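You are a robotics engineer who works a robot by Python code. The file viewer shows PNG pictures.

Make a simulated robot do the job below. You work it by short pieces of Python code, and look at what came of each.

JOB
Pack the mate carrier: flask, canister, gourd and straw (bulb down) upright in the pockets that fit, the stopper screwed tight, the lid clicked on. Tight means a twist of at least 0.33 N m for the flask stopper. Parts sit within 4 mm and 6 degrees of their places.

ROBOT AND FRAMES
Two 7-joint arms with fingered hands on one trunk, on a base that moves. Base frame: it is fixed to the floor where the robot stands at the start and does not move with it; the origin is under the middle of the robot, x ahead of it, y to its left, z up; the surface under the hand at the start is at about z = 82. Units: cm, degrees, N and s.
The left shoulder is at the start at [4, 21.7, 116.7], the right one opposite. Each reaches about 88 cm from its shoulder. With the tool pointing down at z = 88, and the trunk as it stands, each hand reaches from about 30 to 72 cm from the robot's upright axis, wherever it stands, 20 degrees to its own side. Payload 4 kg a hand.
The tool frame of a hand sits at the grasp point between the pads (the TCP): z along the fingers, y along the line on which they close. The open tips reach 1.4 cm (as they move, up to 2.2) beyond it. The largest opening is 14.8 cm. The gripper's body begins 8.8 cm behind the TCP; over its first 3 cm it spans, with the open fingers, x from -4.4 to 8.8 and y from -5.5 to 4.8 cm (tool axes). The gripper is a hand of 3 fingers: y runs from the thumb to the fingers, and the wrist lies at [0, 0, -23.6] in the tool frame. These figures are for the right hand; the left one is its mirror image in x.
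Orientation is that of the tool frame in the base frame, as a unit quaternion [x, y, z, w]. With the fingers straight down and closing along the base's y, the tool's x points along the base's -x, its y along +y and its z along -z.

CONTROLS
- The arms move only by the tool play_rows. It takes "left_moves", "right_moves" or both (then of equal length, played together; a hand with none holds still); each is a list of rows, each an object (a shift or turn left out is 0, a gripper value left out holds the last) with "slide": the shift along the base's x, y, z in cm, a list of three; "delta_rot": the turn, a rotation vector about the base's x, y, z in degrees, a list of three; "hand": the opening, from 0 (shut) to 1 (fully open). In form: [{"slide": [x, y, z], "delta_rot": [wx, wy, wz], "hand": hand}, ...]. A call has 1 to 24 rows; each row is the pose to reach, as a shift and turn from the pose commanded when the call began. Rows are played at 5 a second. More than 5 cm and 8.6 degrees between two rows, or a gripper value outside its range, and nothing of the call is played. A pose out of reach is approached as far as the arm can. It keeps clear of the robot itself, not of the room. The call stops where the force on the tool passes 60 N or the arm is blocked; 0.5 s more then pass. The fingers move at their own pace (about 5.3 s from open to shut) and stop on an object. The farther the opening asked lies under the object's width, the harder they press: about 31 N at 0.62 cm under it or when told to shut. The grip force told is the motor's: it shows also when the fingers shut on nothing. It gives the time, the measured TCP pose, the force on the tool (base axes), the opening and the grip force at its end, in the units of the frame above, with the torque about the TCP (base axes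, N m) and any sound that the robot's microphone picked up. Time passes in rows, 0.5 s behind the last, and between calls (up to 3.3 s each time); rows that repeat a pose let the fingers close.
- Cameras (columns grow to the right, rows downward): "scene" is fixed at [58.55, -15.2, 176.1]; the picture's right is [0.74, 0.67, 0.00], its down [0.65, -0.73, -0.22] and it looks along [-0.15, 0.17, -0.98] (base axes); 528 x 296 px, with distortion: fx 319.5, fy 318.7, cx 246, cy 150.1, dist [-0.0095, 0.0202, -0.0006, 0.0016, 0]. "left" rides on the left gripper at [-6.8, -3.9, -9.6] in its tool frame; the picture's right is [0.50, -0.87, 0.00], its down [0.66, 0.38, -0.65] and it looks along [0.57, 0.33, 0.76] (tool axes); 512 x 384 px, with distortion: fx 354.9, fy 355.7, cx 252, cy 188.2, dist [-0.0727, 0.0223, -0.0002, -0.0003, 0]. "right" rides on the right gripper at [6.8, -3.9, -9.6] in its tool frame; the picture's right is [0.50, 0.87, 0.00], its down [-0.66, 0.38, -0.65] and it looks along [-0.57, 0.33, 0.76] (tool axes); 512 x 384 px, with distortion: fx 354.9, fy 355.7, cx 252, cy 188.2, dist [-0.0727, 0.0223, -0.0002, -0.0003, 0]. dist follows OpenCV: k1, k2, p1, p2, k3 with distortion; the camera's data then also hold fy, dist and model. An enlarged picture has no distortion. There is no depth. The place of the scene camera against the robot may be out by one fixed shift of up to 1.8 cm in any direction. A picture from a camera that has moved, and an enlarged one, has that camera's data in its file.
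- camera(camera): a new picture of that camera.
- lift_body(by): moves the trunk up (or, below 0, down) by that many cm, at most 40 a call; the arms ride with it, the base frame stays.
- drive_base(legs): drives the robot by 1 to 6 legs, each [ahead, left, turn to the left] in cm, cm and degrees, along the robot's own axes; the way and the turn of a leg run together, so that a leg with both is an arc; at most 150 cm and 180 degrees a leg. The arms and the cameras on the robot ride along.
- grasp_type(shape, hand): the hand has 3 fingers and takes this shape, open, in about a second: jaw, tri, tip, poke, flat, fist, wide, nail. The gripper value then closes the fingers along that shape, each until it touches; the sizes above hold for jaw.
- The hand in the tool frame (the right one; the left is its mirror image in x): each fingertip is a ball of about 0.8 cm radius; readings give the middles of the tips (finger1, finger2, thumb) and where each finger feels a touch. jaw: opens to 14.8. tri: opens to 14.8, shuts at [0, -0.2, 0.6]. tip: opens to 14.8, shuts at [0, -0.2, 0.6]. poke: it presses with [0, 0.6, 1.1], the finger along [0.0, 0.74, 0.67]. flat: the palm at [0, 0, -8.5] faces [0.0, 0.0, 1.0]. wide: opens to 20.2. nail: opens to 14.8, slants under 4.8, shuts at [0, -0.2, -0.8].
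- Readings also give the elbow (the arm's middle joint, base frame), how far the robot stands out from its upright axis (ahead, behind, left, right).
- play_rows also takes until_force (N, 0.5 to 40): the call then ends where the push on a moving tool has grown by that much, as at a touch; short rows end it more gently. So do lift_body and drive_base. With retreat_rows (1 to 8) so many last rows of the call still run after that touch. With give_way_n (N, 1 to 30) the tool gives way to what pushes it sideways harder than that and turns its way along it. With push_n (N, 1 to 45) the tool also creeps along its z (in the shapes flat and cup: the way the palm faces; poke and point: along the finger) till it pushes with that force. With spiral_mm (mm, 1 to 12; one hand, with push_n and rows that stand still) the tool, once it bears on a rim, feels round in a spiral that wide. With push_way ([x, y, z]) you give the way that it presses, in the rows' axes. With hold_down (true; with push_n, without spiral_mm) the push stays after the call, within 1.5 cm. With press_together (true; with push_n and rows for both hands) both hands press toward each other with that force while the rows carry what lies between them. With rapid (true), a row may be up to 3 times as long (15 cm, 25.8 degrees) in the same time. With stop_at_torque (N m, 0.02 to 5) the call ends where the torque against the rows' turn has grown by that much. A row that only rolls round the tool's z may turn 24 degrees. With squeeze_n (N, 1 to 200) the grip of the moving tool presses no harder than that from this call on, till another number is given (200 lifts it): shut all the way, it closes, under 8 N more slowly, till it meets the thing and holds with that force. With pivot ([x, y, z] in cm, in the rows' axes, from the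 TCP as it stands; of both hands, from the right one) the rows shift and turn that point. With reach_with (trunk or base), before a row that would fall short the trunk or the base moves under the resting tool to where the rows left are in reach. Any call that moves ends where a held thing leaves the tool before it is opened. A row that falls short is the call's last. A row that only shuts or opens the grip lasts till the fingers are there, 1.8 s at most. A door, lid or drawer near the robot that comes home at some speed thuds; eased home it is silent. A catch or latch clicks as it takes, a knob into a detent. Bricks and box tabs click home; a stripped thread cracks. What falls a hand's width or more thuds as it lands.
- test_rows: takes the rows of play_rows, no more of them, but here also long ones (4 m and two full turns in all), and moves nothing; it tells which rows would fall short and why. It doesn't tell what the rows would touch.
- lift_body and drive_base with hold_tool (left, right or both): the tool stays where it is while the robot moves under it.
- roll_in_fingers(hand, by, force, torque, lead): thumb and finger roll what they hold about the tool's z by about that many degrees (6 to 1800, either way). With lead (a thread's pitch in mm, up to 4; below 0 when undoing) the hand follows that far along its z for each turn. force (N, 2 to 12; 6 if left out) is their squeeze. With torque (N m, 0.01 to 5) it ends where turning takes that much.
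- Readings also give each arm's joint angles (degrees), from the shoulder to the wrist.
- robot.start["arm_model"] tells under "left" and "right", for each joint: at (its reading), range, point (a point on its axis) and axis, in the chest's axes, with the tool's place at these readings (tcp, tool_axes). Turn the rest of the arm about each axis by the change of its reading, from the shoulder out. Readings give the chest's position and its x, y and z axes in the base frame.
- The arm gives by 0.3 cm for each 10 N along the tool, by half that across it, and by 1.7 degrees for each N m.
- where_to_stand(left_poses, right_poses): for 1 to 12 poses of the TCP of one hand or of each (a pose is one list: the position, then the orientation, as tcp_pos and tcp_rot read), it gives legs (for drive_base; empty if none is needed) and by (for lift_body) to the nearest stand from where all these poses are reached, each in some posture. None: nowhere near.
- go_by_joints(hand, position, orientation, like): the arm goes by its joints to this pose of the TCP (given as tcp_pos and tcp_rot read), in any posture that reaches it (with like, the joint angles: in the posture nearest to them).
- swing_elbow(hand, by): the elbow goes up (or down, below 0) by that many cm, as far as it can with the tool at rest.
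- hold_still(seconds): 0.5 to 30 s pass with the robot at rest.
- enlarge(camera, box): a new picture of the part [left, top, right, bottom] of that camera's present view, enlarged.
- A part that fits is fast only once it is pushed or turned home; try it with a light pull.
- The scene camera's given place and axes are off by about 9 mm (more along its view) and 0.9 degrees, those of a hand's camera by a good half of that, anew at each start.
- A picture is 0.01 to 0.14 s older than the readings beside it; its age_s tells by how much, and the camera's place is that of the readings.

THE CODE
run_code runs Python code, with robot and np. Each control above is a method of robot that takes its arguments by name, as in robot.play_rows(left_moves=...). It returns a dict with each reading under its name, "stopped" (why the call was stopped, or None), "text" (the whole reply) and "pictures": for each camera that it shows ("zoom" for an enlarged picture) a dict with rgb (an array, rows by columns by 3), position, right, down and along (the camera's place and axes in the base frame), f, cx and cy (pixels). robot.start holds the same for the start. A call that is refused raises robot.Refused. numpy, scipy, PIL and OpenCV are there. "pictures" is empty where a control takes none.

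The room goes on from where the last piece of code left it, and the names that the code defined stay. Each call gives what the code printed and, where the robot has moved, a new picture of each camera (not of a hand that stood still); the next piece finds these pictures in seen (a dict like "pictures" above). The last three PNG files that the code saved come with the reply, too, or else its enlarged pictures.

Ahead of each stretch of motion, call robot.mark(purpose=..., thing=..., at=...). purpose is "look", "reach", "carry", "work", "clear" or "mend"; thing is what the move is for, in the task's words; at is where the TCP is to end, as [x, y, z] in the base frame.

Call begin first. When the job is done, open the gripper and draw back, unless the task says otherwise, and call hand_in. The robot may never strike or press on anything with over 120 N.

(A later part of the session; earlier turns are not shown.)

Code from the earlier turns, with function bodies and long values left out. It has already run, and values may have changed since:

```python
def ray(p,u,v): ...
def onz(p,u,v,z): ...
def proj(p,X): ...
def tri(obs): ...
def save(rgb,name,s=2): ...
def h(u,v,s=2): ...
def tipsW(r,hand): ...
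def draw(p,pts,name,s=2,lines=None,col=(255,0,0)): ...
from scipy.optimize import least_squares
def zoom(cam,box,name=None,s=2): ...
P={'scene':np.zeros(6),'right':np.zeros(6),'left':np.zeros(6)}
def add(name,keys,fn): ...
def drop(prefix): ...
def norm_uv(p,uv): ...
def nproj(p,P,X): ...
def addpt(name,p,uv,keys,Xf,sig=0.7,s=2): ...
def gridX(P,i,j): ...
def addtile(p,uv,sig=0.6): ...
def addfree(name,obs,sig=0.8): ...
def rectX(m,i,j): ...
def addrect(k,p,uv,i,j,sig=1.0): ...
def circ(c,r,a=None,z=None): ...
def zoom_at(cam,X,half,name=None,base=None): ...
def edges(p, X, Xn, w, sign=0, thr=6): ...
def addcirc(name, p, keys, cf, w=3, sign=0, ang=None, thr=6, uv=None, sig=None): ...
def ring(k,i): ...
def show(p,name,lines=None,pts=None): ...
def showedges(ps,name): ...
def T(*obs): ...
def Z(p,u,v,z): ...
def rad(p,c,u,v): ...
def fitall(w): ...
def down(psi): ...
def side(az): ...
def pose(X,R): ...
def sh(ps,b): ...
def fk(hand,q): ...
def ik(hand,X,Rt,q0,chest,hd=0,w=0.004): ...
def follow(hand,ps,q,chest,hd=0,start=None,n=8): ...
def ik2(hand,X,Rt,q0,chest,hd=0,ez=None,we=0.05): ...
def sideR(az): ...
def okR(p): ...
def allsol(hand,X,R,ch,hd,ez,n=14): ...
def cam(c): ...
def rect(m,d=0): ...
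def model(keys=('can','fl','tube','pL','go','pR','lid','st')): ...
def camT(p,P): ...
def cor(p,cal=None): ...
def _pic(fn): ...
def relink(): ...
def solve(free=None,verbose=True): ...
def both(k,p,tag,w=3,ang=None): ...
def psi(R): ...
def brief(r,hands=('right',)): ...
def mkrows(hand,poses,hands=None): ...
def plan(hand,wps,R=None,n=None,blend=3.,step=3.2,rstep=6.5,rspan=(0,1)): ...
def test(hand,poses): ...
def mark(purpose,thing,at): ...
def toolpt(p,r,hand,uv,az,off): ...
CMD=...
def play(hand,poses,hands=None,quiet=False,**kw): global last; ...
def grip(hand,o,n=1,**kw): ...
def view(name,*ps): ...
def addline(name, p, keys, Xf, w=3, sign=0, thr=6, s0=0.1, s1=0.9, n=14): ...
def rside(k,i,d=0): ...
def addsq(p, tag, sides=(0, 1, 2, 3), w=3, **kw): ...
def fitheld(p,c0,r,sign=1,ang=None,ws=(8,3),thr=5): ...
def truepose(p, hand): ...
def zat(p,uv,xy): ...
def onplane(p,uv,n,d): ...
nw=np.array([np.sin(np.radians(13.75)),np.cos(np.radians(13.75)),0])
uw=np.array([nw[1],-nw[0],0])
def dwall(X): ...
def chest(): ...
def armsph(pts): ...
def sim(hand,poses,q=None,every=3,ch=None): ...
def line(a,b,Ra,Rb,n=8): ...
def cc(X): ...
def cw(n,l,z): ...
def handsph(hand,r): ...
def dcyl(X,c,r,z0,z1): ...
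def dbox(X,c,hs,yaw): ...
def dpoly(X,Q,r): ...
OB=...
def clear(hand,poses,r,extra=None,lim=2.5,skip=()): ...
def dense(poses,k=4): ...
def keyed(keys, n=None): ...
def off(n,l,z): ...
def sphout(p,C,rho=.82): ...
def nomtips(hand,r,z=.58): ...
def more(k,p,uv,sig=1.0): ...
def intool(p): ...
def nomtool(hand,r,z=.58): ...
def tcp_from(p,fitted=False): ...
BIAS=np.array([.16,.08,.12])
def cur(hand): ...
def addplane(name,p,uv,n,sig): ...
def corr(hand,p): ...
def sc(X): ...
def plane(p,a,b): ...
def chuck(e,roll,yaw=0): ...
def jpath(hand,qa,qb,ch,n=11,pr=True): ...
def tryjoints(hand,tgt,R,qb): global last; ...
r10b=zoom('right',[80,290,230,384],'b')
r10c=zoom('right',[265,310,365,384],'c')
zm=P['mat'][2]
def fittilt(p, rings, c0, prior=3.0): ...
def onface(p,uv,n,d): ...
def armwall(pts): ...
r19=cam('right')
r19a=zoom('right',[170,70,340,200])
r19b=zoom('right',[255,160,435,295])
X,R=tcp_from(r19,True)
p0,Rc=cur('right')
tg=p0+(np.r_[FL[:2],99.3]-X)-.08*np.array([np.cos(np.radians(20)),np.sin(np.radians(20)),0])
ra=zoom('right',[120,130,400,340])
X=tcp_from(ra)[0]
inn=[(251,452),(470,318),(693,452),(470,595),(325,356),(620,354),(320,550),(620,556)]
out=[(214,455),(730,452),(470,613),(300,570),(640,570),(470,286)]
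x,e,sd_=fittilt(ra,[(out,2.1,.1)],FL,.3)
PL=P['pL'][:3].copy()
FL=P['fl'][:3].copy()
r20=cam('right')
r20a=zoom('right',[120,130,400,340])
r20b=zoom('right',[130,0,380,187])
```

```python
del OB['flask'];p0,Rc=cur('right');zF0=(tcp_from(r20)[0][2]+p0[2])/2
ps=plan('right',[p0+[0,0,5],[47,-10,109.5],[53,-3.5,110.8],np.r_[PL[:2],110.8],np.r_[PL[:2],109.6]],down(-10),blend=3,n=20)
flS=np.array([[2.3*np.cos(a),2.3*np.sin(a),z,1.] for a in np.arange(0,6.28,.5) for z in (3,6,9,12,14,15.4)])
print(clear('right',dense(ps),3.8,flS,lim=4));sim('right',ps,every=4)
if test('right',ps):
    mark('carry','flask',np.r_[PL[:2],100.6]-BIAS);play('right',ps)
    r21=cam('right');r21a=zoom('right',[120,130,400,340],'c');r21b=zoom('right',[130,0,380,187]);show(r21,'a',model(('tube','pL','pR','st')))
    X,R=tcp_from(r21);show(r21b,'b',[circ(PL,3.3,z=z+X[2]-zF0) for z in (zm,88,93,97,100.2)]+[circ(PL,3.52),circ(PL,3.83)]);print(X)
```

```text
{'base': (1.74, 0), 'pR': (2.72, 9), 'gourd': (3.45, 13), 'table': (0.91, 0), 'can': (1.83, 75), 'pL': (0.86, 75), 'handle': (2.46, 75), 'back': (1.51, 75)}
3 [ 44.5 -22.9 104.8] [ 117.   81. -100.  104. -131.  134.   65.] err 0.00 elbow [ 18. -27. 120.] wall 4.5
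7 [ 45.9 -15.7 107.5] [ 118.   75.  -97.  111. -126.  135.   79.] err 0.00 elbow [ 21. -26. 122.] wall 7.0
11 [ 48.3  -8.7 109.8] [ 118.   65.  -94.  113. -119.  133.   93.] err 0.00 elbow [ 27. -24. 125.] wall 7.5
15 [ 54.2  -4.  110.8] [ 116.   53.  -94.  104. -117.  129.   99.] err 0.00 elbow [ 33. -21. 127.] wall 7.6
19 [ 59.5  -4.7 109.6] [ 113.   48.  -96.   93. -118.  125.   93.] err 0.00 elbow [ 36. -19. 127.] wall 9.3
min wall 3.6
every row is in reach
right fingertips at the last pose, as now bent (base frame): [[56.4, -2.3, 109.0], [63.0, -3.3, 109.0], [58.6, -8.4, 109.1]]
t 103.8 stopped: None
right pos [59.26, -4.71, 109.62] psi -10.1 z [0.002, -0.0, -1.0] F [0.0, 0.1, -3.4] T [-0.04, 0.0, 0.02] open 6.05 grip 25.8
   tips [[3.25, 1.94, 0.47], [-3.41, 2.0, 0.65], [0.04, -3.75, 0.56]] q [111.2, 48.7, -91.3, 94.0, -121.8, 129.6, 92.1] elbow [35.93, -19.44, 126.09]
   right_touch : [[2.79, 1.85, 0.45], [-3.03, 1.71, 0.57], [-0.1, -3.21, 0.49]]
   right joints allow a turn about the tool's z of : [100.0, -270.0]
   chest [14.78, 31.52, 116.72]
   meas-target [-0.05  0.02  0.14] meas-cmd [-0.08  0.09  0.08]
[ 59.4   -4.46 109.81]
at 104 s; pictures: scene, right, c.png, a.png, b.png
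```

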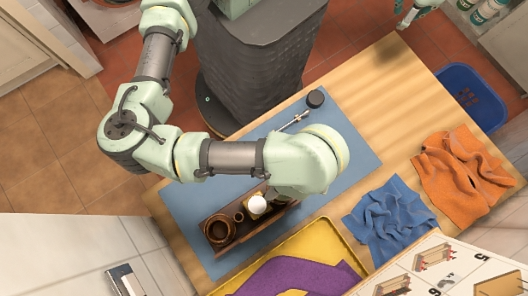

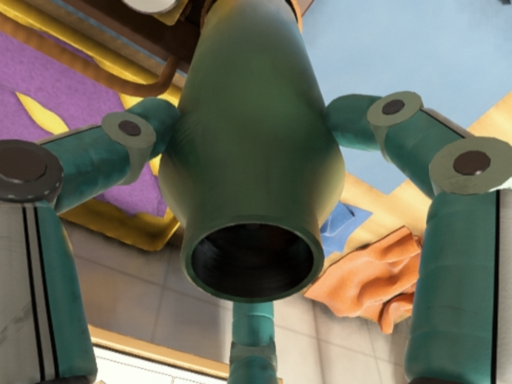

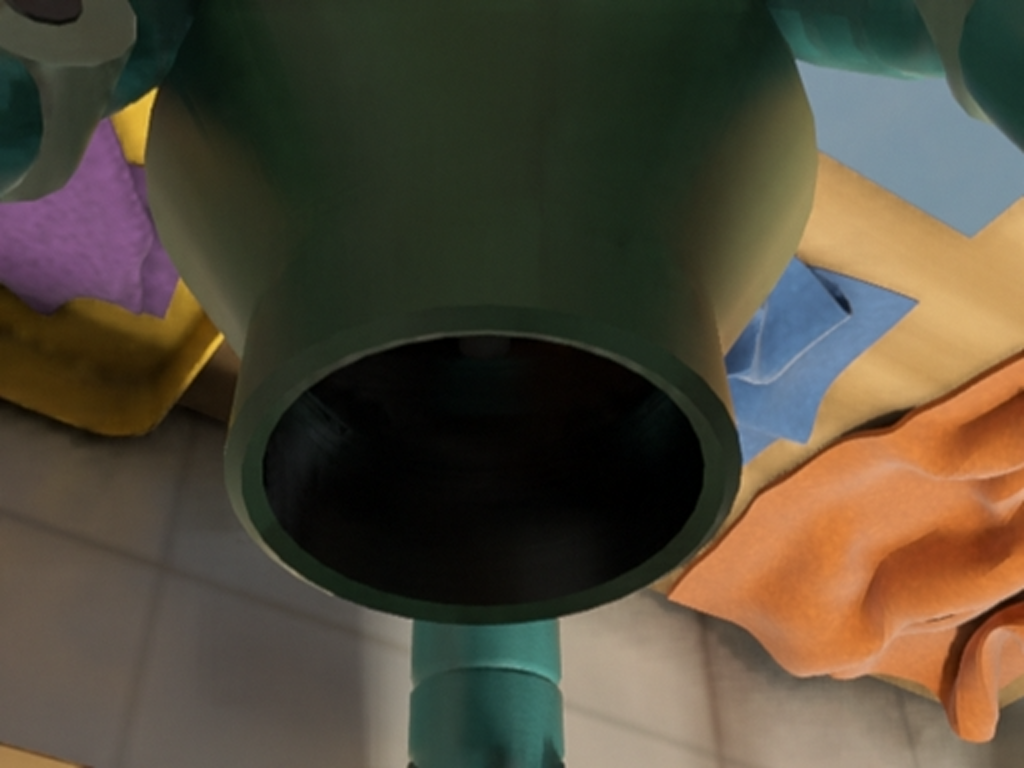

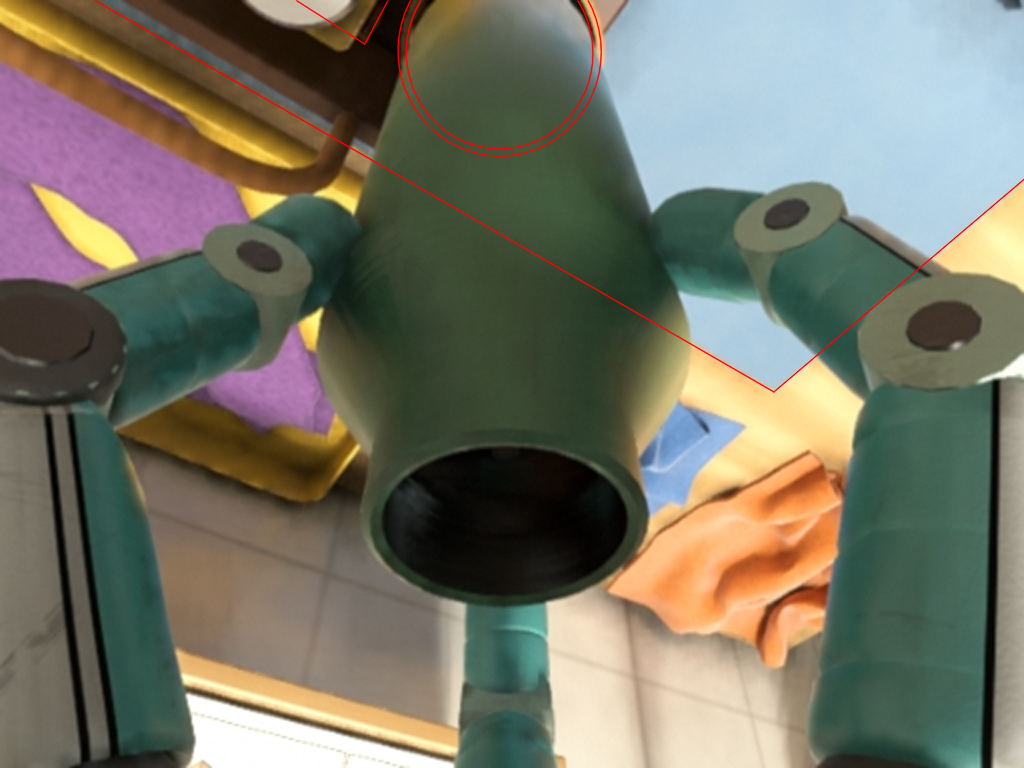

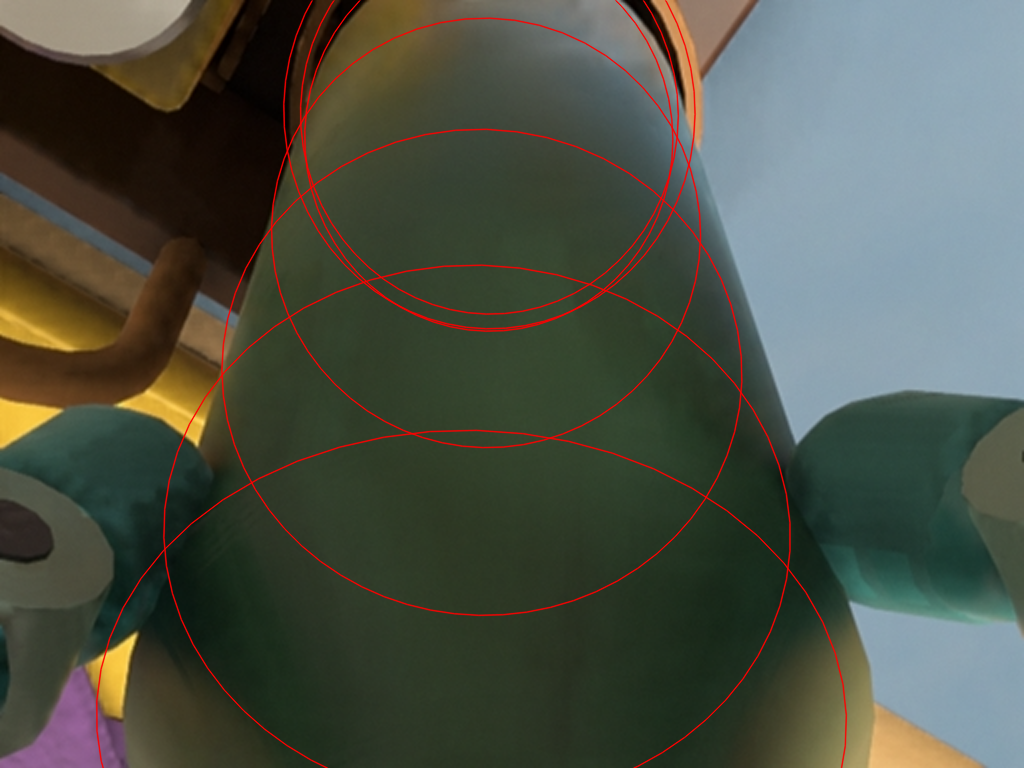

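```python
r21c=zoom('right',[192,0,312,90]);q=dict(r21c);q['rgb']=(255*(np.array(r21c['rgb'])/255.)**.55).astype(np.uint8);save(q['rgb'],'a')
s21=zoom_at('scene',np.r_[PL[:2],92],7,'b')
```

```text
at 104 s; pictures: a.png, b.png
```

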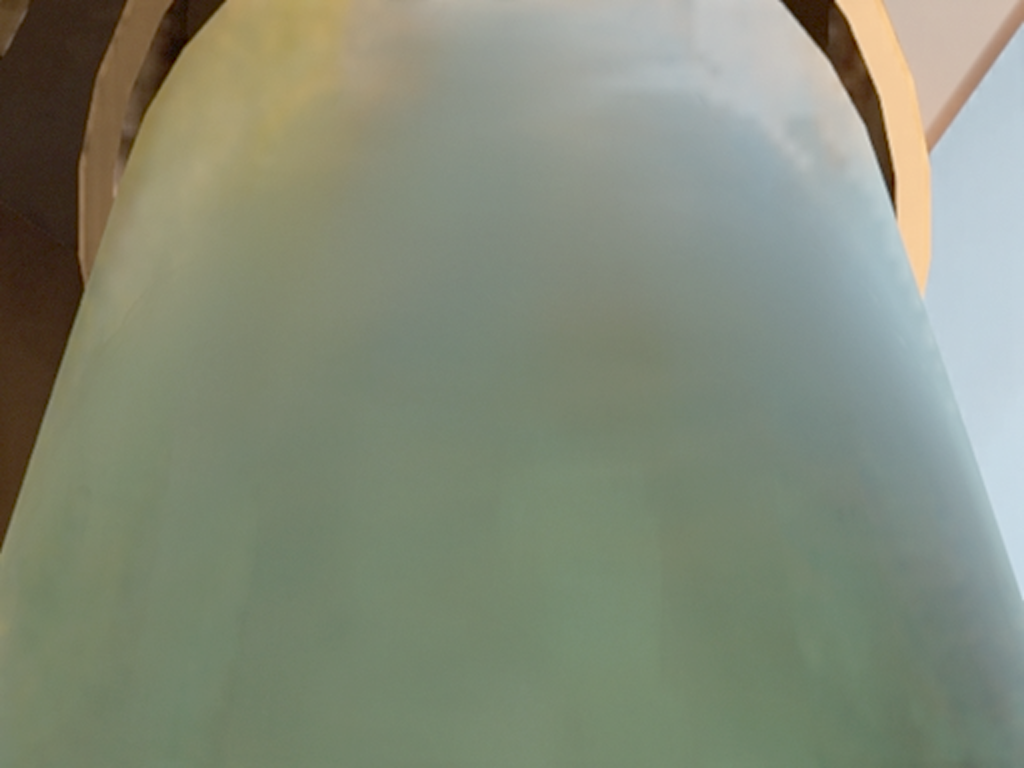

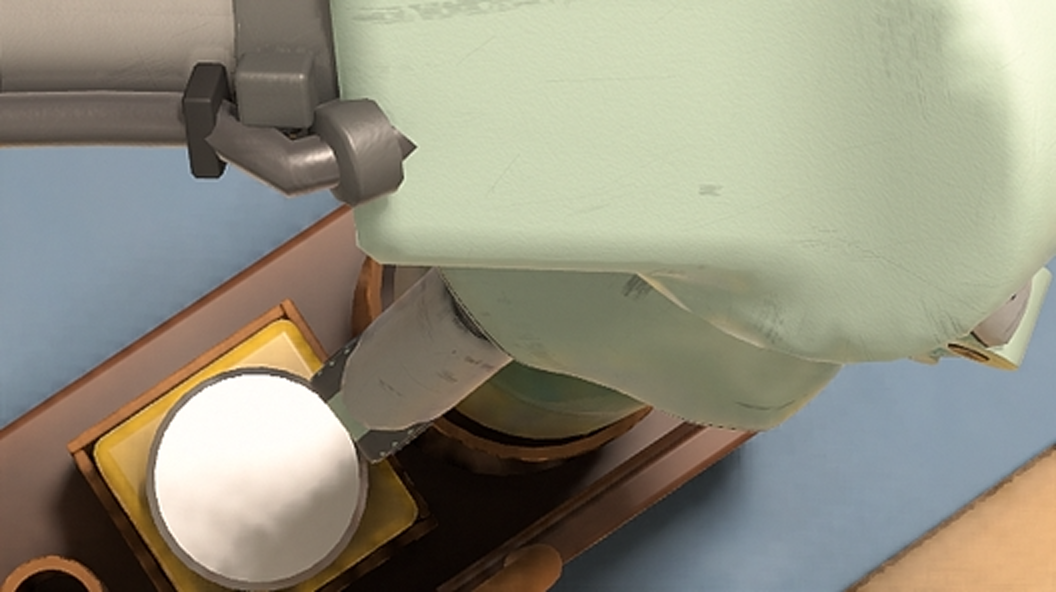

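```python
def circ2(pts,r,c0):
    s=least_squares(lambda c:np.linalg.norm(pts[:,:2]-c,axis=1)-r,c0[:2]);return s.x,s.fun
zb=zm+X[2]-zF0+.1
cp,e1=circ2(np.array([Z(r21c,*u,PL[2]) for u in [(166,3),(135,62),(114,160),(833,3),(870,80),(895,180)]]),3.53,PL)
fb=np.array([Z(r21c,*u,zb) for u in [(222,3),(186,46),(147,115),(786,3),(824,50),(866,125)]])
cf,e2=circ2(fb,3.3,PL);print(cp,e1,cf,e2,cf-cp)
sb=np.array([Z(s21,*u,zb) for u in [(470,422),(545,439),(610,425)]]);print('scene radial',np.linalg.norm(sb[:,:2]-PL[:2],axis=1),np.degrees(np.arctan2(*(sb[:,:2]-PL[:2]).T[::-1])))
allp=np.vstack([fb-np.r_[cp-PL[:2],0],sb]);s=least_squares(lambda c:np.linalg.norm(allp[:,:2]-c[:2],axis=1)-c[2],np.r_[PL[:2],3.3]);print(s.x[:2]-PL[:2],s.x[2],s.fun)
d=-np.r_[s.x[:2]-PL[:2],0]
if np.linalg.norm(d)<.3:
    p0,Rc=cur('right');mark('carry','flask',np.r_[PL[:2],100.6]-BIAS)
    zs=[.3,.7,1.1,1.5,1.9]+list(np.arange(2.4,8.5,.5))+[8.7,8.95,9.2,9.4,9.6,9.8]
    play('right',[(p0+d+[0,0,-z],Rc) for z in zs],until_force=5)
    r22=cam('right');show(r22,'a',model(('tube','pL')));print(tcp_from(r22)[0],zF0)
```

```text
[59.41 -4.56] [-0.    0.02 -0.01 -0.02 -0.    0.03] [59.37 -4.53] [-0.02  0.    0.03 -0.02 -0.    0.04] [-0.03  0.03]
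scene radial [3.42 3.42 3.5 ] [-75.38 -45.67 -20.15]
[0.12 0.07] 3.408734397350426 [-0.02 -0.01 -0.01 -0.   -0.    0.01  0.05 -0.02 -0.  ]
t 105.8 stopped: stopped in row 8 (right hand): the force on the tool changed by as much as was asked; the commanded pose now lies on the row's line, as far along as the tool got
right pos [59.23, -4.77, 107.73] psi -10.1 z [0.004, -0.0, -1.0] F [0.2, -0.3, -2.9] T [0.02, 0.04, -0.01] open 6.05 grip 26.3
   tips [[3.25, 1.94, 0.47], [-3.41, 2.0, 0.65], [0.04, -3.75, 0.56]] q [108.6, 49.7, -90.6, 96.0, -122.2, 127.4, 94.1] elbow [36.04, -19.74, 124.98]
   right_touch : [[2.78, 1.75, 0.53], [-3.11, 1.71, 0.58], [0.01, -3.19, 0.49]]
   right joints allow a turn about the tool's z of : [100.0, -270.0]
   stopped in row 8 (right hand) : the force on the tool changed by as much as was asked; the commanded pose now lies on the row's line, as far along as the tool got
   chest [14.76, 31.52, 116.72]
   meas-target [0.09 0.01 7.91] meas-cmd [0. 0. 0.]
[ 59.33  -4.69 107.97] 99.40032508290389
at 106 s; pictures: scene, right, a.png
```

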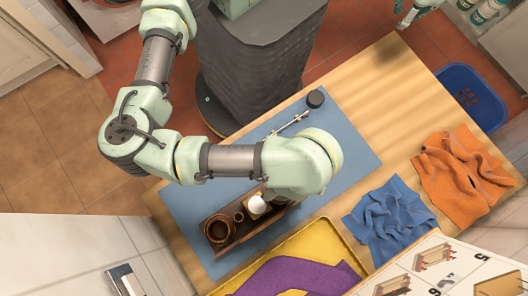

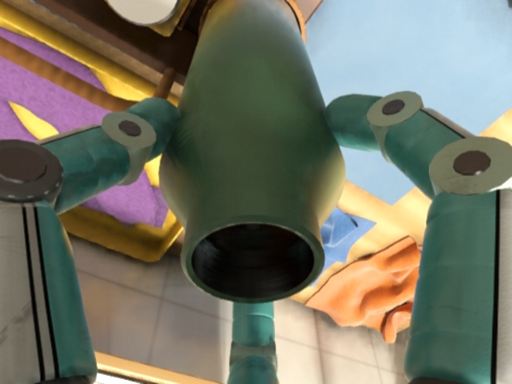

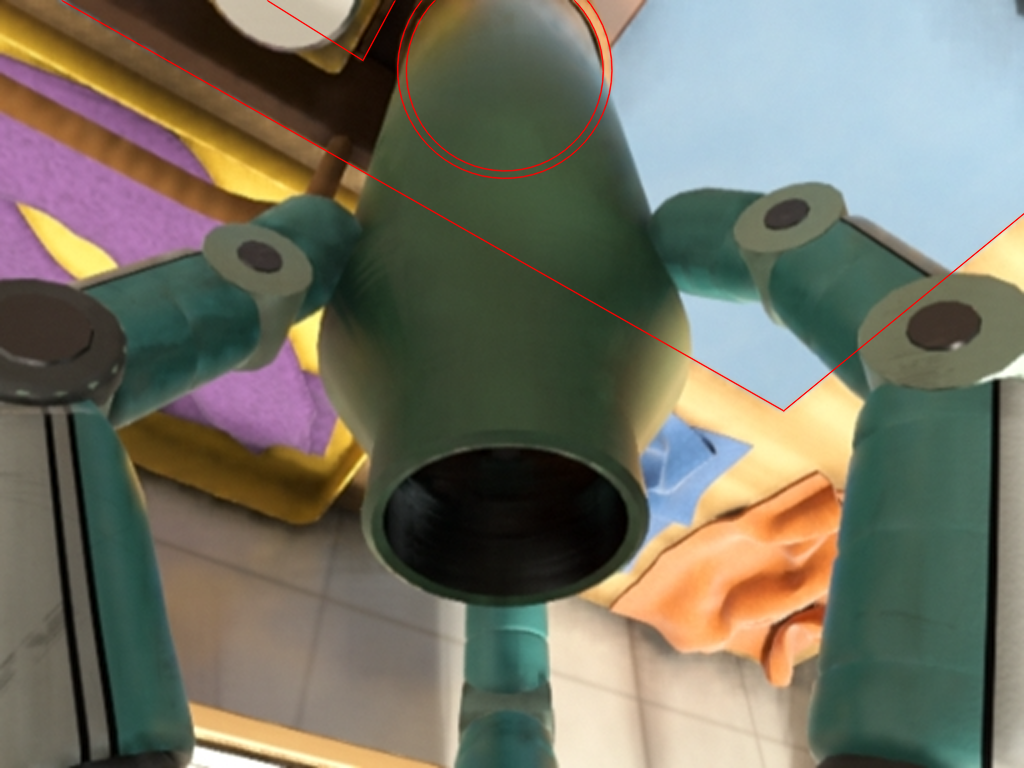

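```python
r22c=zoom('right',[192,0,312,90]);save((255*(np.array(r22c['rgb'])/255.)**.55).astype(np.uint8),'a')
s22=zoom_at('scene',np.r_[PL[:2],92],7);q=dict(s22);q['rgb']=(255*(np.array(s22['rgb'])/255.)**.55).astype(np.uint8);show(q,'b',[circ(PL,3.53),circ(PL,3.83)])
r22a=zoom('right',[120,130,400,340],'c')
```

```text
at 106 s; pictures: a.png, b.png, c.png
```

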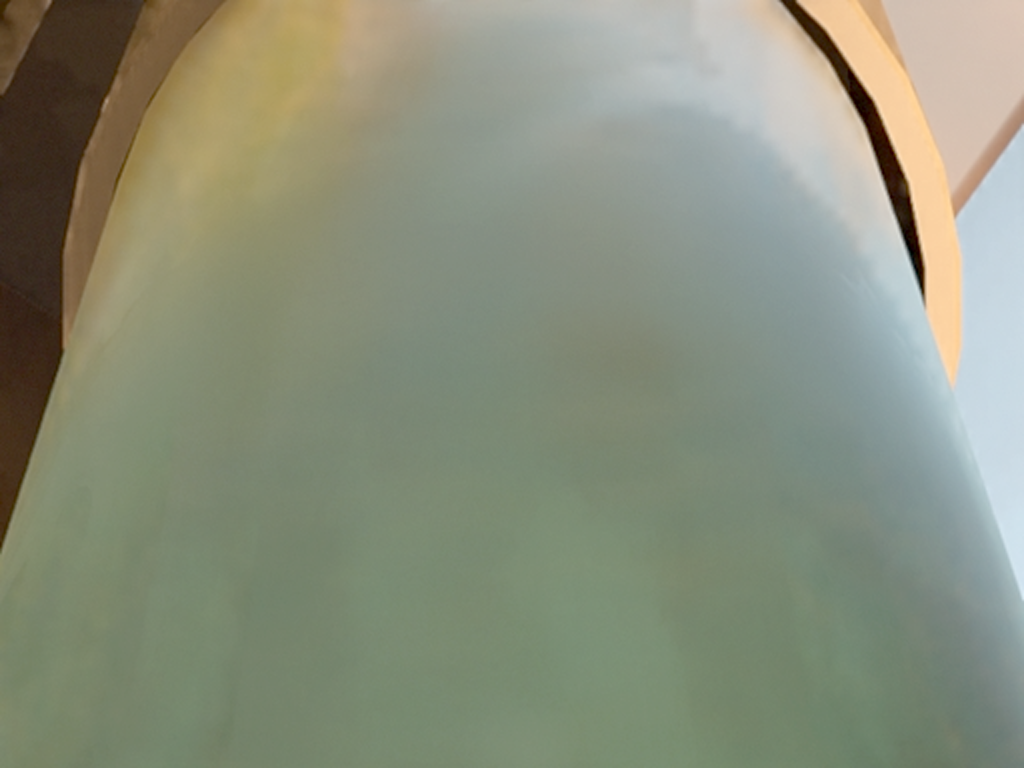

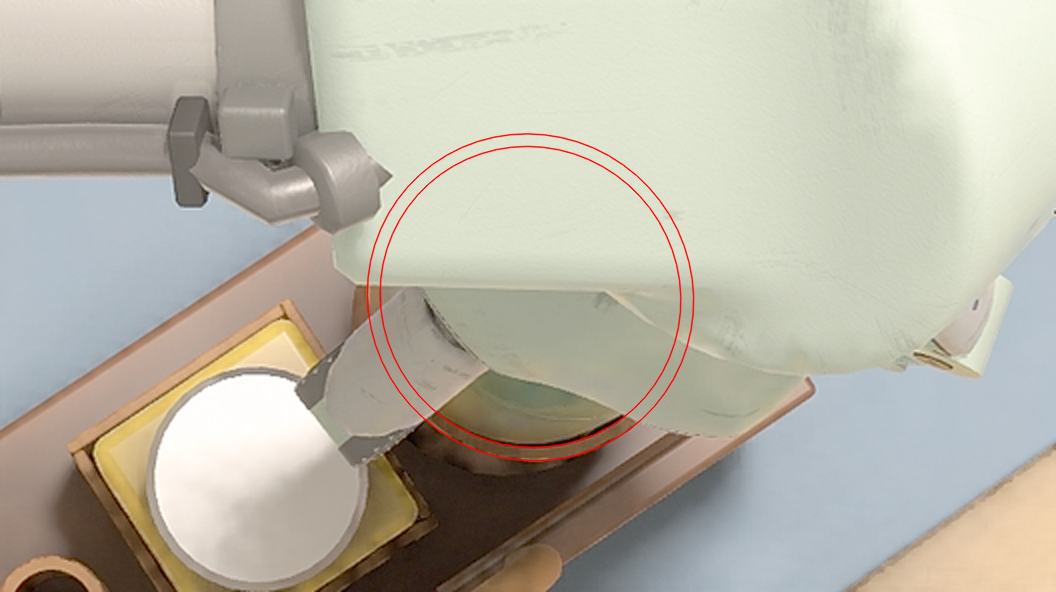

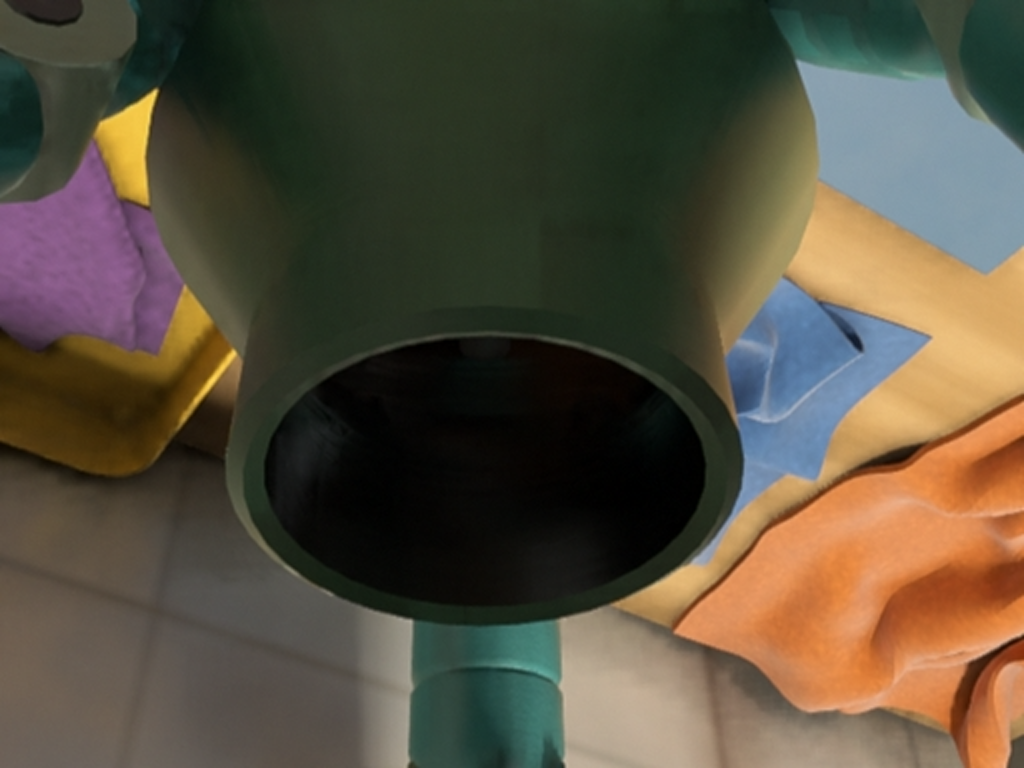

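```python
p0,Rc=cur('right');d=np.array([.02,.14,0])
zs=[-.1,0,.3,.65,1.0,1.4]+list(np.arange(1.9,6.5,.5))+[6.8,7.1,7.35,7.55,7.75,7.95]
play('right',[(p0+d+[0,0,-z],Rc) for z in zs],until_force=6)
r22=cam('right');show(r22,'a',model(('tube','pL')));print(tcp_from(r22)[0],zF0)
```

```text
t 110.9 stopped: stopped in row 22 (right hand): the force on the tool changed by as much as was asked; the commanded pose now lies on the row's line, as far along as the tool got
right pos [59.24, -4.56, 100.35] psi -10.1 z [0.004, -0.0, -1.0] F [0.2, -0.9, 0.9] T [-0.05, -0.03, 0.0] open 6.09 grip 25.8
   tips [[3.25, 1.94, 0.47], [-3.41, 2.0, 0.65], [0.04, -3.75, 0.56]] q [98.6, 51.6, -88.7, 100.6, -124.1, 119.1, 100.9] elbow [35.85, -20.42, 120.77]
   right_touch : [[2.81, 1.78, 0.51], [-2.99, 1.71, 0.55], [-0.06, -3.15, 0.5]]
   right joints allow a turn about the tool's z of : [100.0, -280.0]
   stopped in row 22 (right hand) : the force on the tool changed by as much as was asked; the commanded pose now lies on the row's line, as far along as the tool got
   chest [14.76, 31.52, 116.72]
   meas-target [-0.01  0.07  0.57] meas-cmd [0. 0. 0.]
[ 59.41  -4.5  100.51] 99.40032508290389
at 111 s; pictures: scene, right, a.png
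```

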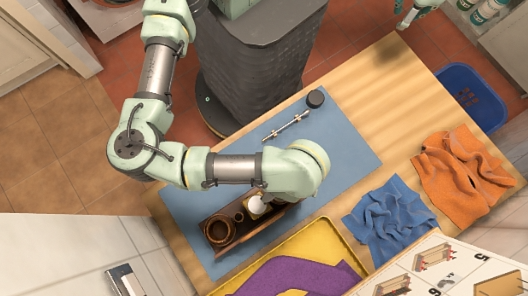

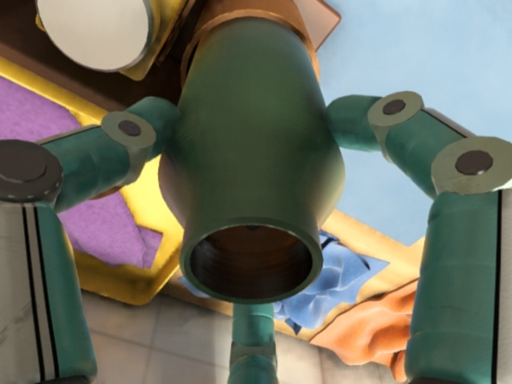

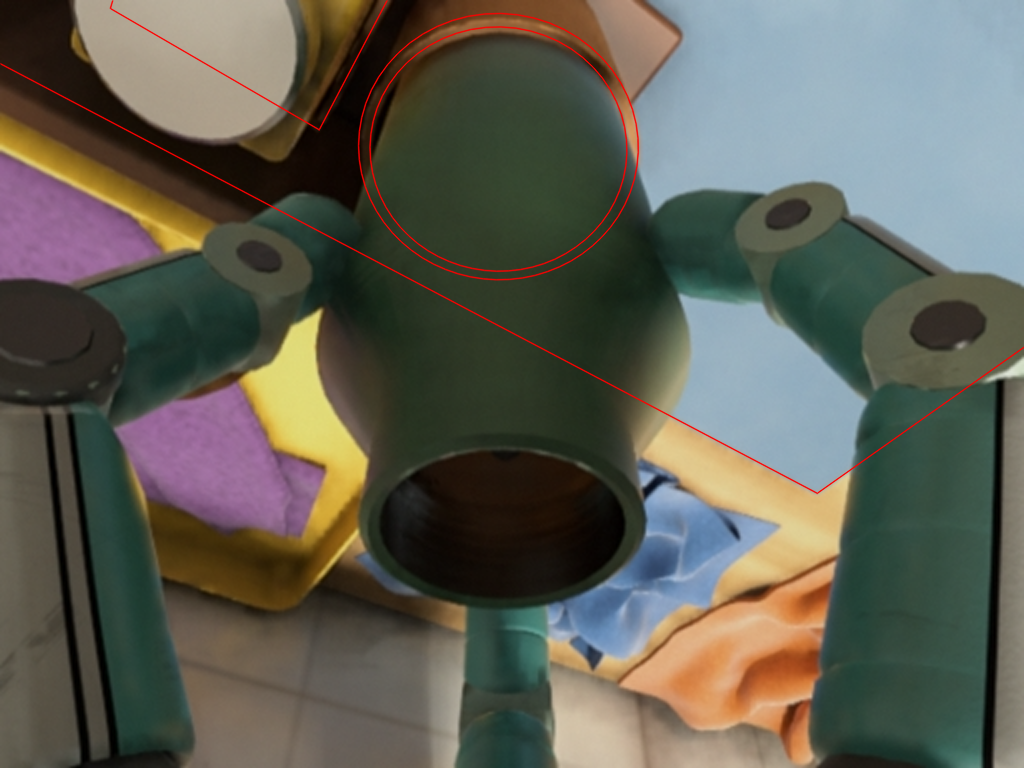

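```python
OB['flask']=lambda X:np.minimum(dcyl(X,PL,3.4,83,101.8),dcyl(X,PL,2.1,83,104.65))
OB['table']=lambda X:dbox(X,uw*(37+40)+nw*23+[0,0,zm-20],[40,47.5,20],-13.75)
m1=(P['rest1']+P['rest2'])/2;m2=(P['rest3']+P['rest4'])/2;SD=m2-m1;SD[2]=0;SD/=np.linalg.norm(SD);SY=np.array([SD[1],-SD[0],0])
s23=zoom_at('scene',m1,8,'a')
print(m1,[ (onplane(r10c,uv,SY,SY@m1)-m1)@np.array([SD,[0,0,1]]).T for uv in [(835,602),(603,574),(130,528),(130,486),(130,570)]],[(onplane(r10b,uv,SY,SY@m1)-m1)@np.array([SD,[0,0,1]]).T for uv in [(510,485),(757,510),(1015,535),(610,423),(600,567)]])
zS=m1[2]-.08
RK=chuck(25,-120);GK=np.r_[m1[:2],zS]-1.8*SD-RK.apply([0,0,.55]);print(GK,clear('right',[(GK,RK)],1.9))
p0,Rc=cur('right');print(np.degrees((RK*Rc.inv()).magnitude()))
PRE=GK-2.8*SD+[0,0,.9]
ps=plan('right',[p0+[0,0,7.5],[51,-3,108.5],PRE-1.5*SD+[0,0,7],PRE],RK,blend=3,rspan=(.2,.88),n=22)
print(clear('right',dense(ps[:7]),4.6,lim=4),clear('right',dense(ps[6:15]),4.6,lim=4),clear('right',dense(ps[14:]),2.5,lim=4));sim('right',ps+[(GK,RK)],every=2);test('right',ps+[(GK,RK)])
```

```text
[47.38  6.87 85.84] [array([-4.41, -0.17]), array([-2.19, -0.2 ]), array([ 2.21, -0.19]), array([ 2.19, -0.55]), array([2.23, 0.17])] [array([12.92, -0.22]), array([ 9.85, -0.23]), array([ 6.53, -0.24]), array([11.85, -1.13]), array([11.65,  0.65])]
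[46.83  4.64 85.99] {'table': (0.48, 0), 'straw': (0.49, 0)}
88.61050395931238
{'handle': (3.48, 0), 'flask': (0.22, 0)} {'flask': (0.89, 22)} {'flask': (3.21, 0), 'straw': (0.95, 26), 'table': (1.21, 27), 'base': (3.98, 27)}
1 [ 59.4  -4.5 102.5] [ 101.   50.  -89.   98. -124.  121.   99.] err 0.00 elbow [ 36. -20. 122.] wall 8.3
3 [ 59.2  -4.5 106.2] [ 106.   49.  -90.   96. -123.  126.   95.] err 0.00 elbow [ 36. -19. 124.] wall 8.7
5 [ 56.5  -4.  108.2] [ 106.   53.  -87.   98. -118.  128.   99.] err 0.00 elbow [ 34. -21. 124.] wall 7.6
7 [ 52.9  -3.3 108.3] [ 102.   59.  -80.  102. -110.  126.  109.] err 0.00 elbow [ 31. -23. 122.] wall 6.3
9 [ 50.2  -2.5 106.2] [  93.   66.  -74.  107. -100.  117.  121.] err 0.00 elbow [ 28. -25. 119.] wall 6.5
11 [ 49.   -1.6 102.8] [ 83.  71. -71. 109. -90. 104. 130.] err 0.00 elbow [ 25. -26. 116.] wall 6.2
13 [47.8 -0.8 99.4] [ 73.  77. -71. 111. -78.  88. 135.] err 0.00 elbow [ 21. -27. 115.] wall 6.3
15 [46.6 -0.  96. ] [ 64.  81. -74. 113. -65.  73. 135.] err 0.00 elbow [ 18. -27. 114.] wall 6.7
17 [45.9  0.8 92.5] [ 55.  83. -77. 112. -50.  60. 129.] err 0.00 elbow [ 16. -27. 113.] wall 7.2
19 [46.1  1.5 88.9] [ 49.  81. -79. 109. -43.  55. 123.] err 0.00 elbow [ 17. -27. 112.] wall 7.5
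21 [46.2  1.9 86.9] [ 47.  79. -80. 108. -42.  53. 121.] err 0.00 elbow [ 18. -26. 110.] wall 7.7
22 [46.8  4.6 86. ] [ 47.  76. -81. 110. -43.  48. 126.] err 0.00 elbow [ 19. -26. 109.] wall 8.6
min wall 6.1
every row is in reach
right fingertips at the last pose, as now bent (base frame): [[47.1, 6.5, 89.1], [49.9, 3.4, 83.8], [43.4, 4.9, 83.9]]
at 111 s; pictures: scene, a.png
```

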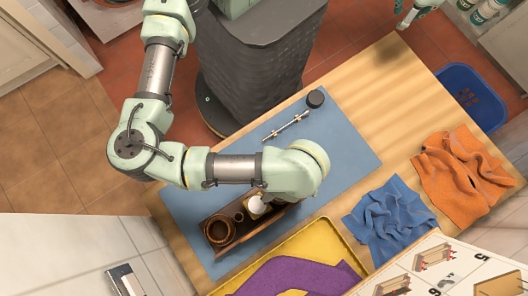

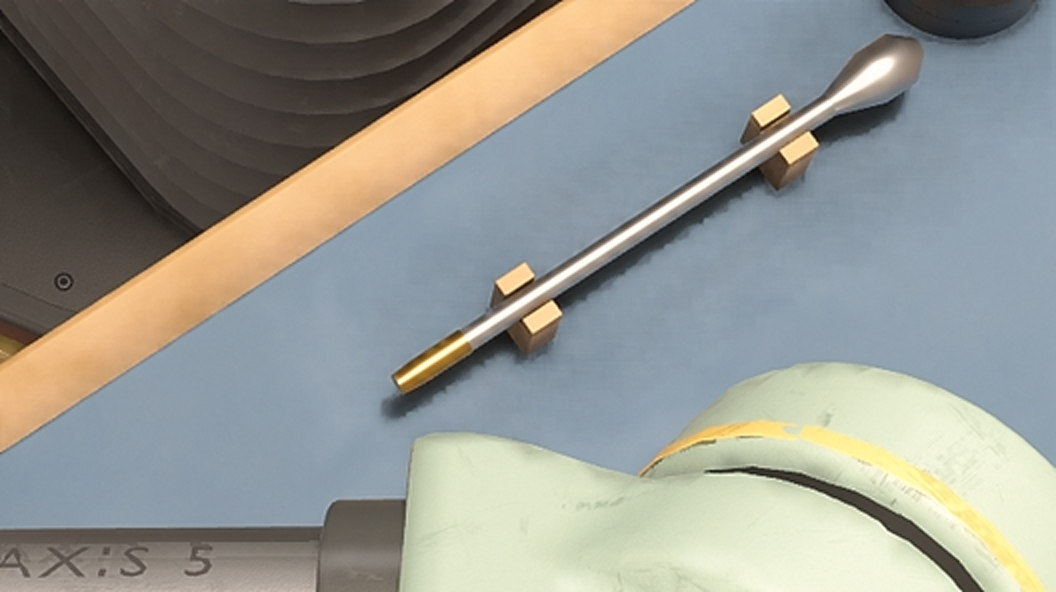

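```python
zS=m1[2]-.2
RK=chuck(27,-120);GK=np.r_[m1[:2],zS]-1.85*SD-RK.apply([0,0,.55]);print(GK,clear('right',[(GK,RK)],1.9))
PRE=GK-3.0*SD+[0,0,.7]
ps=plan('right',[p0+[0,0,7.5],[50,-3,108.5],PRE-1.5*SD+[-1,0,7],PRE],RK,blend=3,rspan=(.2,.88),n=20)
print(clear('right',dense(ps[:6]),4.6,lim=4),clear('right',dense(ps[5:12]),4.4,lim=4),clear('right',dense(ps[11:]),2.2,lim=4),ps[4][0])
mark('clear','flask',p0-BIAS);grip('right',7.6,1,quiet=True)
mark('reach','straw',GK-BIAS)
play('right',ps,[7.6]*5+[2.2]*15);CMD['right']=cur('right')[0]
r23=cam('right');SL=np.array([np.r_[m1[:2],zS]-4.41*SD,np.r_[m1[:2],zS]+12.92*SD]);RP=[P['rest%d'%i] for i in (1,2,3,4)]
show(r23,'a',model(('st',))+[SL],RP);r23a=zoom('right',[150,60,380,330],'b');print(tcp_from(r23)[0]-PRE)
```

```text
[46.82  4.6  85.89] {'table': (0.44, 0), 'straw': (0.34, 0)}
{'handle': (3.51, 0), 'flask': (0.22, 0)} {'flask': (1.92, 21)} {'flask': (2.83, 0), 'straw': (0.8, 30), 'table': (1.06, 31)} [ 57.19  -4.13 108.03]
t 116.6 stopped: None
right pos [45.94, 1.54, 86.56] psi -52.3 z [0.21, 0.865, -0.456] F [0.3, 0.6, 1.4] T [-0.03, 0.0, 0.01] open 2.24 grip 0.1
   tips [[1.62, 1.0, 0.52], [-1.65, 0.9, 0.6], [0.0, -1.92, 0.59]] q [45.0, 79.9, -76.7, 109.5, -45.9, 52.9, 124.8] elbow [17.25, -26.65, 110.82]
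   right joints allow a turn about the tool's z of : [50.0, -300.0]
   chest [14.62, 31.45, 116.74]
   meas-target [ 0.   -0.07  0.09] meas-cmd [-0.01 -0.03  0.02]
[-0.17 -0.07  0.18]
at 117 s; pictures: scene, right, a.png, b.png
```

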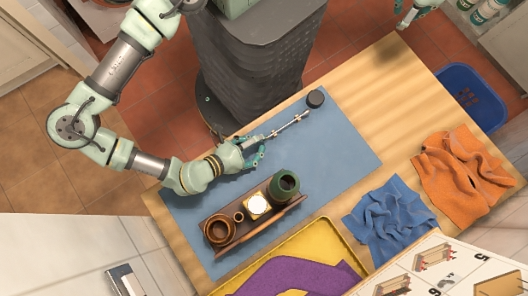

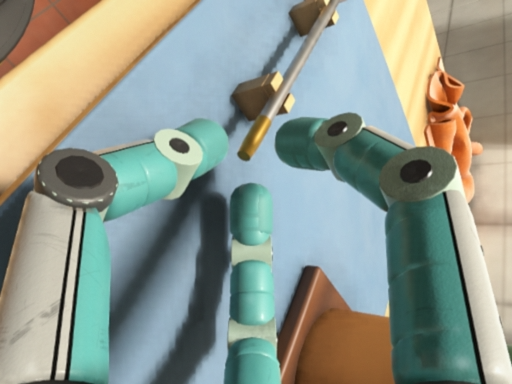

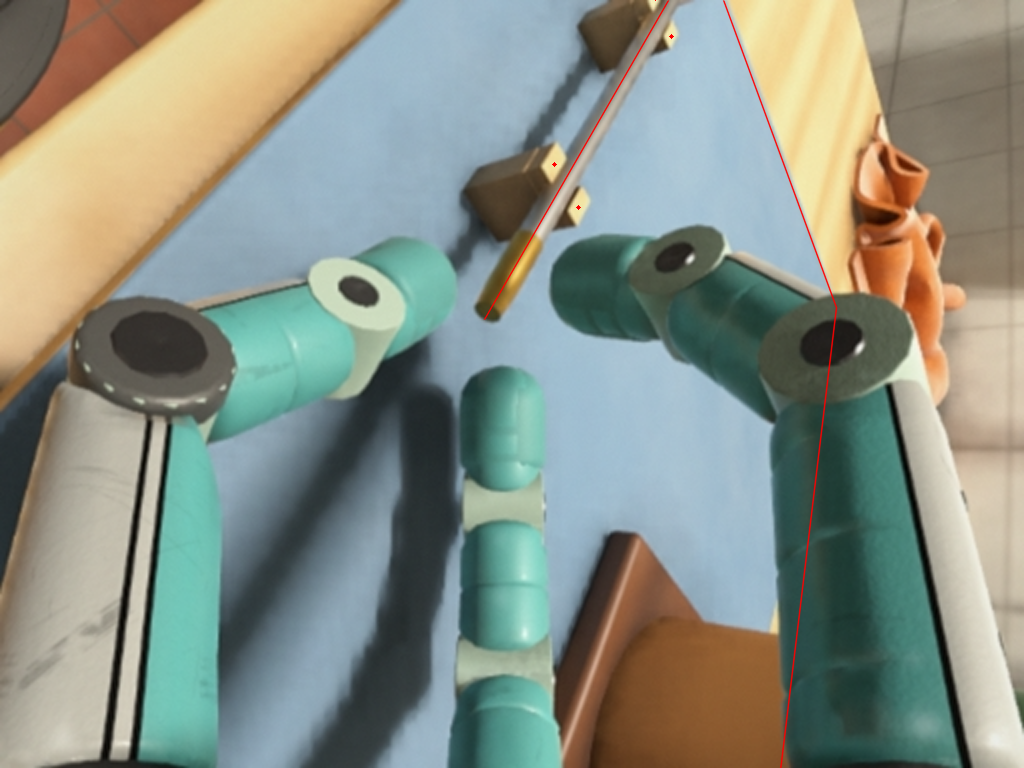

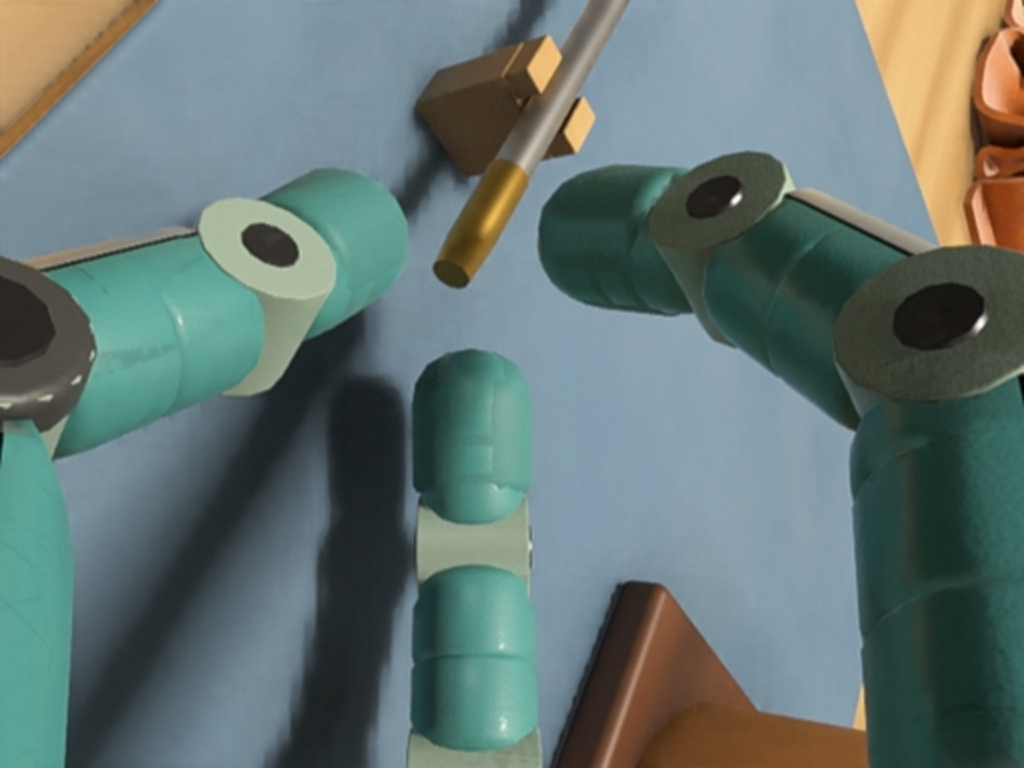

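```python
view('vr23',r23,r23a);more('rest1',r23a,(544,64),1.5);more('rest2',r23a,(579,125),1.5);more('rest4',r23,(670,36),1.);addrect('mat',r23,(837,306),1,1,1.5)
solve(['vr23'],False);X,R=tcp_from(r23,True);p0,Rc=cur('right');print(X-PRE)
tg=p0+(GK+RK.apply([.07,.05,0])+[0,0,.05]-X)
play('right',plan('right',[tg-1.6*SD+[0,0,.1],tg],RK,n=5,blend=1))
r24=cam('right');r24a=zoom('right',[150,60,380,330]);show(r24a,'a',[SL],RP);print(tcp_from(r24)[0]-GK)
s24=zoom_at('scene',m1-2*SD,6,'b')
```

```text
[-0.17 -0.08  0.17]
t 118.0 stopped: None
right pos [46.76, 4.44, 85.91] psi -51.8 z [0.217, 0.866, -0.451] F [-0.8, 0.3, -0.2] T [-0.01, 0.04, 0.01] open 2.24 grip 0.1
   tips [[1.62, 1.0, 0.52], [-1.65, 0.9, 0.6], [0.0, -1.92, 0.59]] q [45.0, 76.6, -77.3, 111.7, -47.6, 47.3, 129.9] elbow [18.89, -26.19, 109.3]
   right joints allow a turn about the tool's z of : [50.0, -310.0]
   chest [14.63, 31.46, 116.74]
   meas-target [-0.09 -0.13  0.1 ] meas-cmd [-0.09 -0.13  0.1 ]
[-0.08 -0.01  0.08]
at 118 s; pictures: scene, right, a.png, b.png
```

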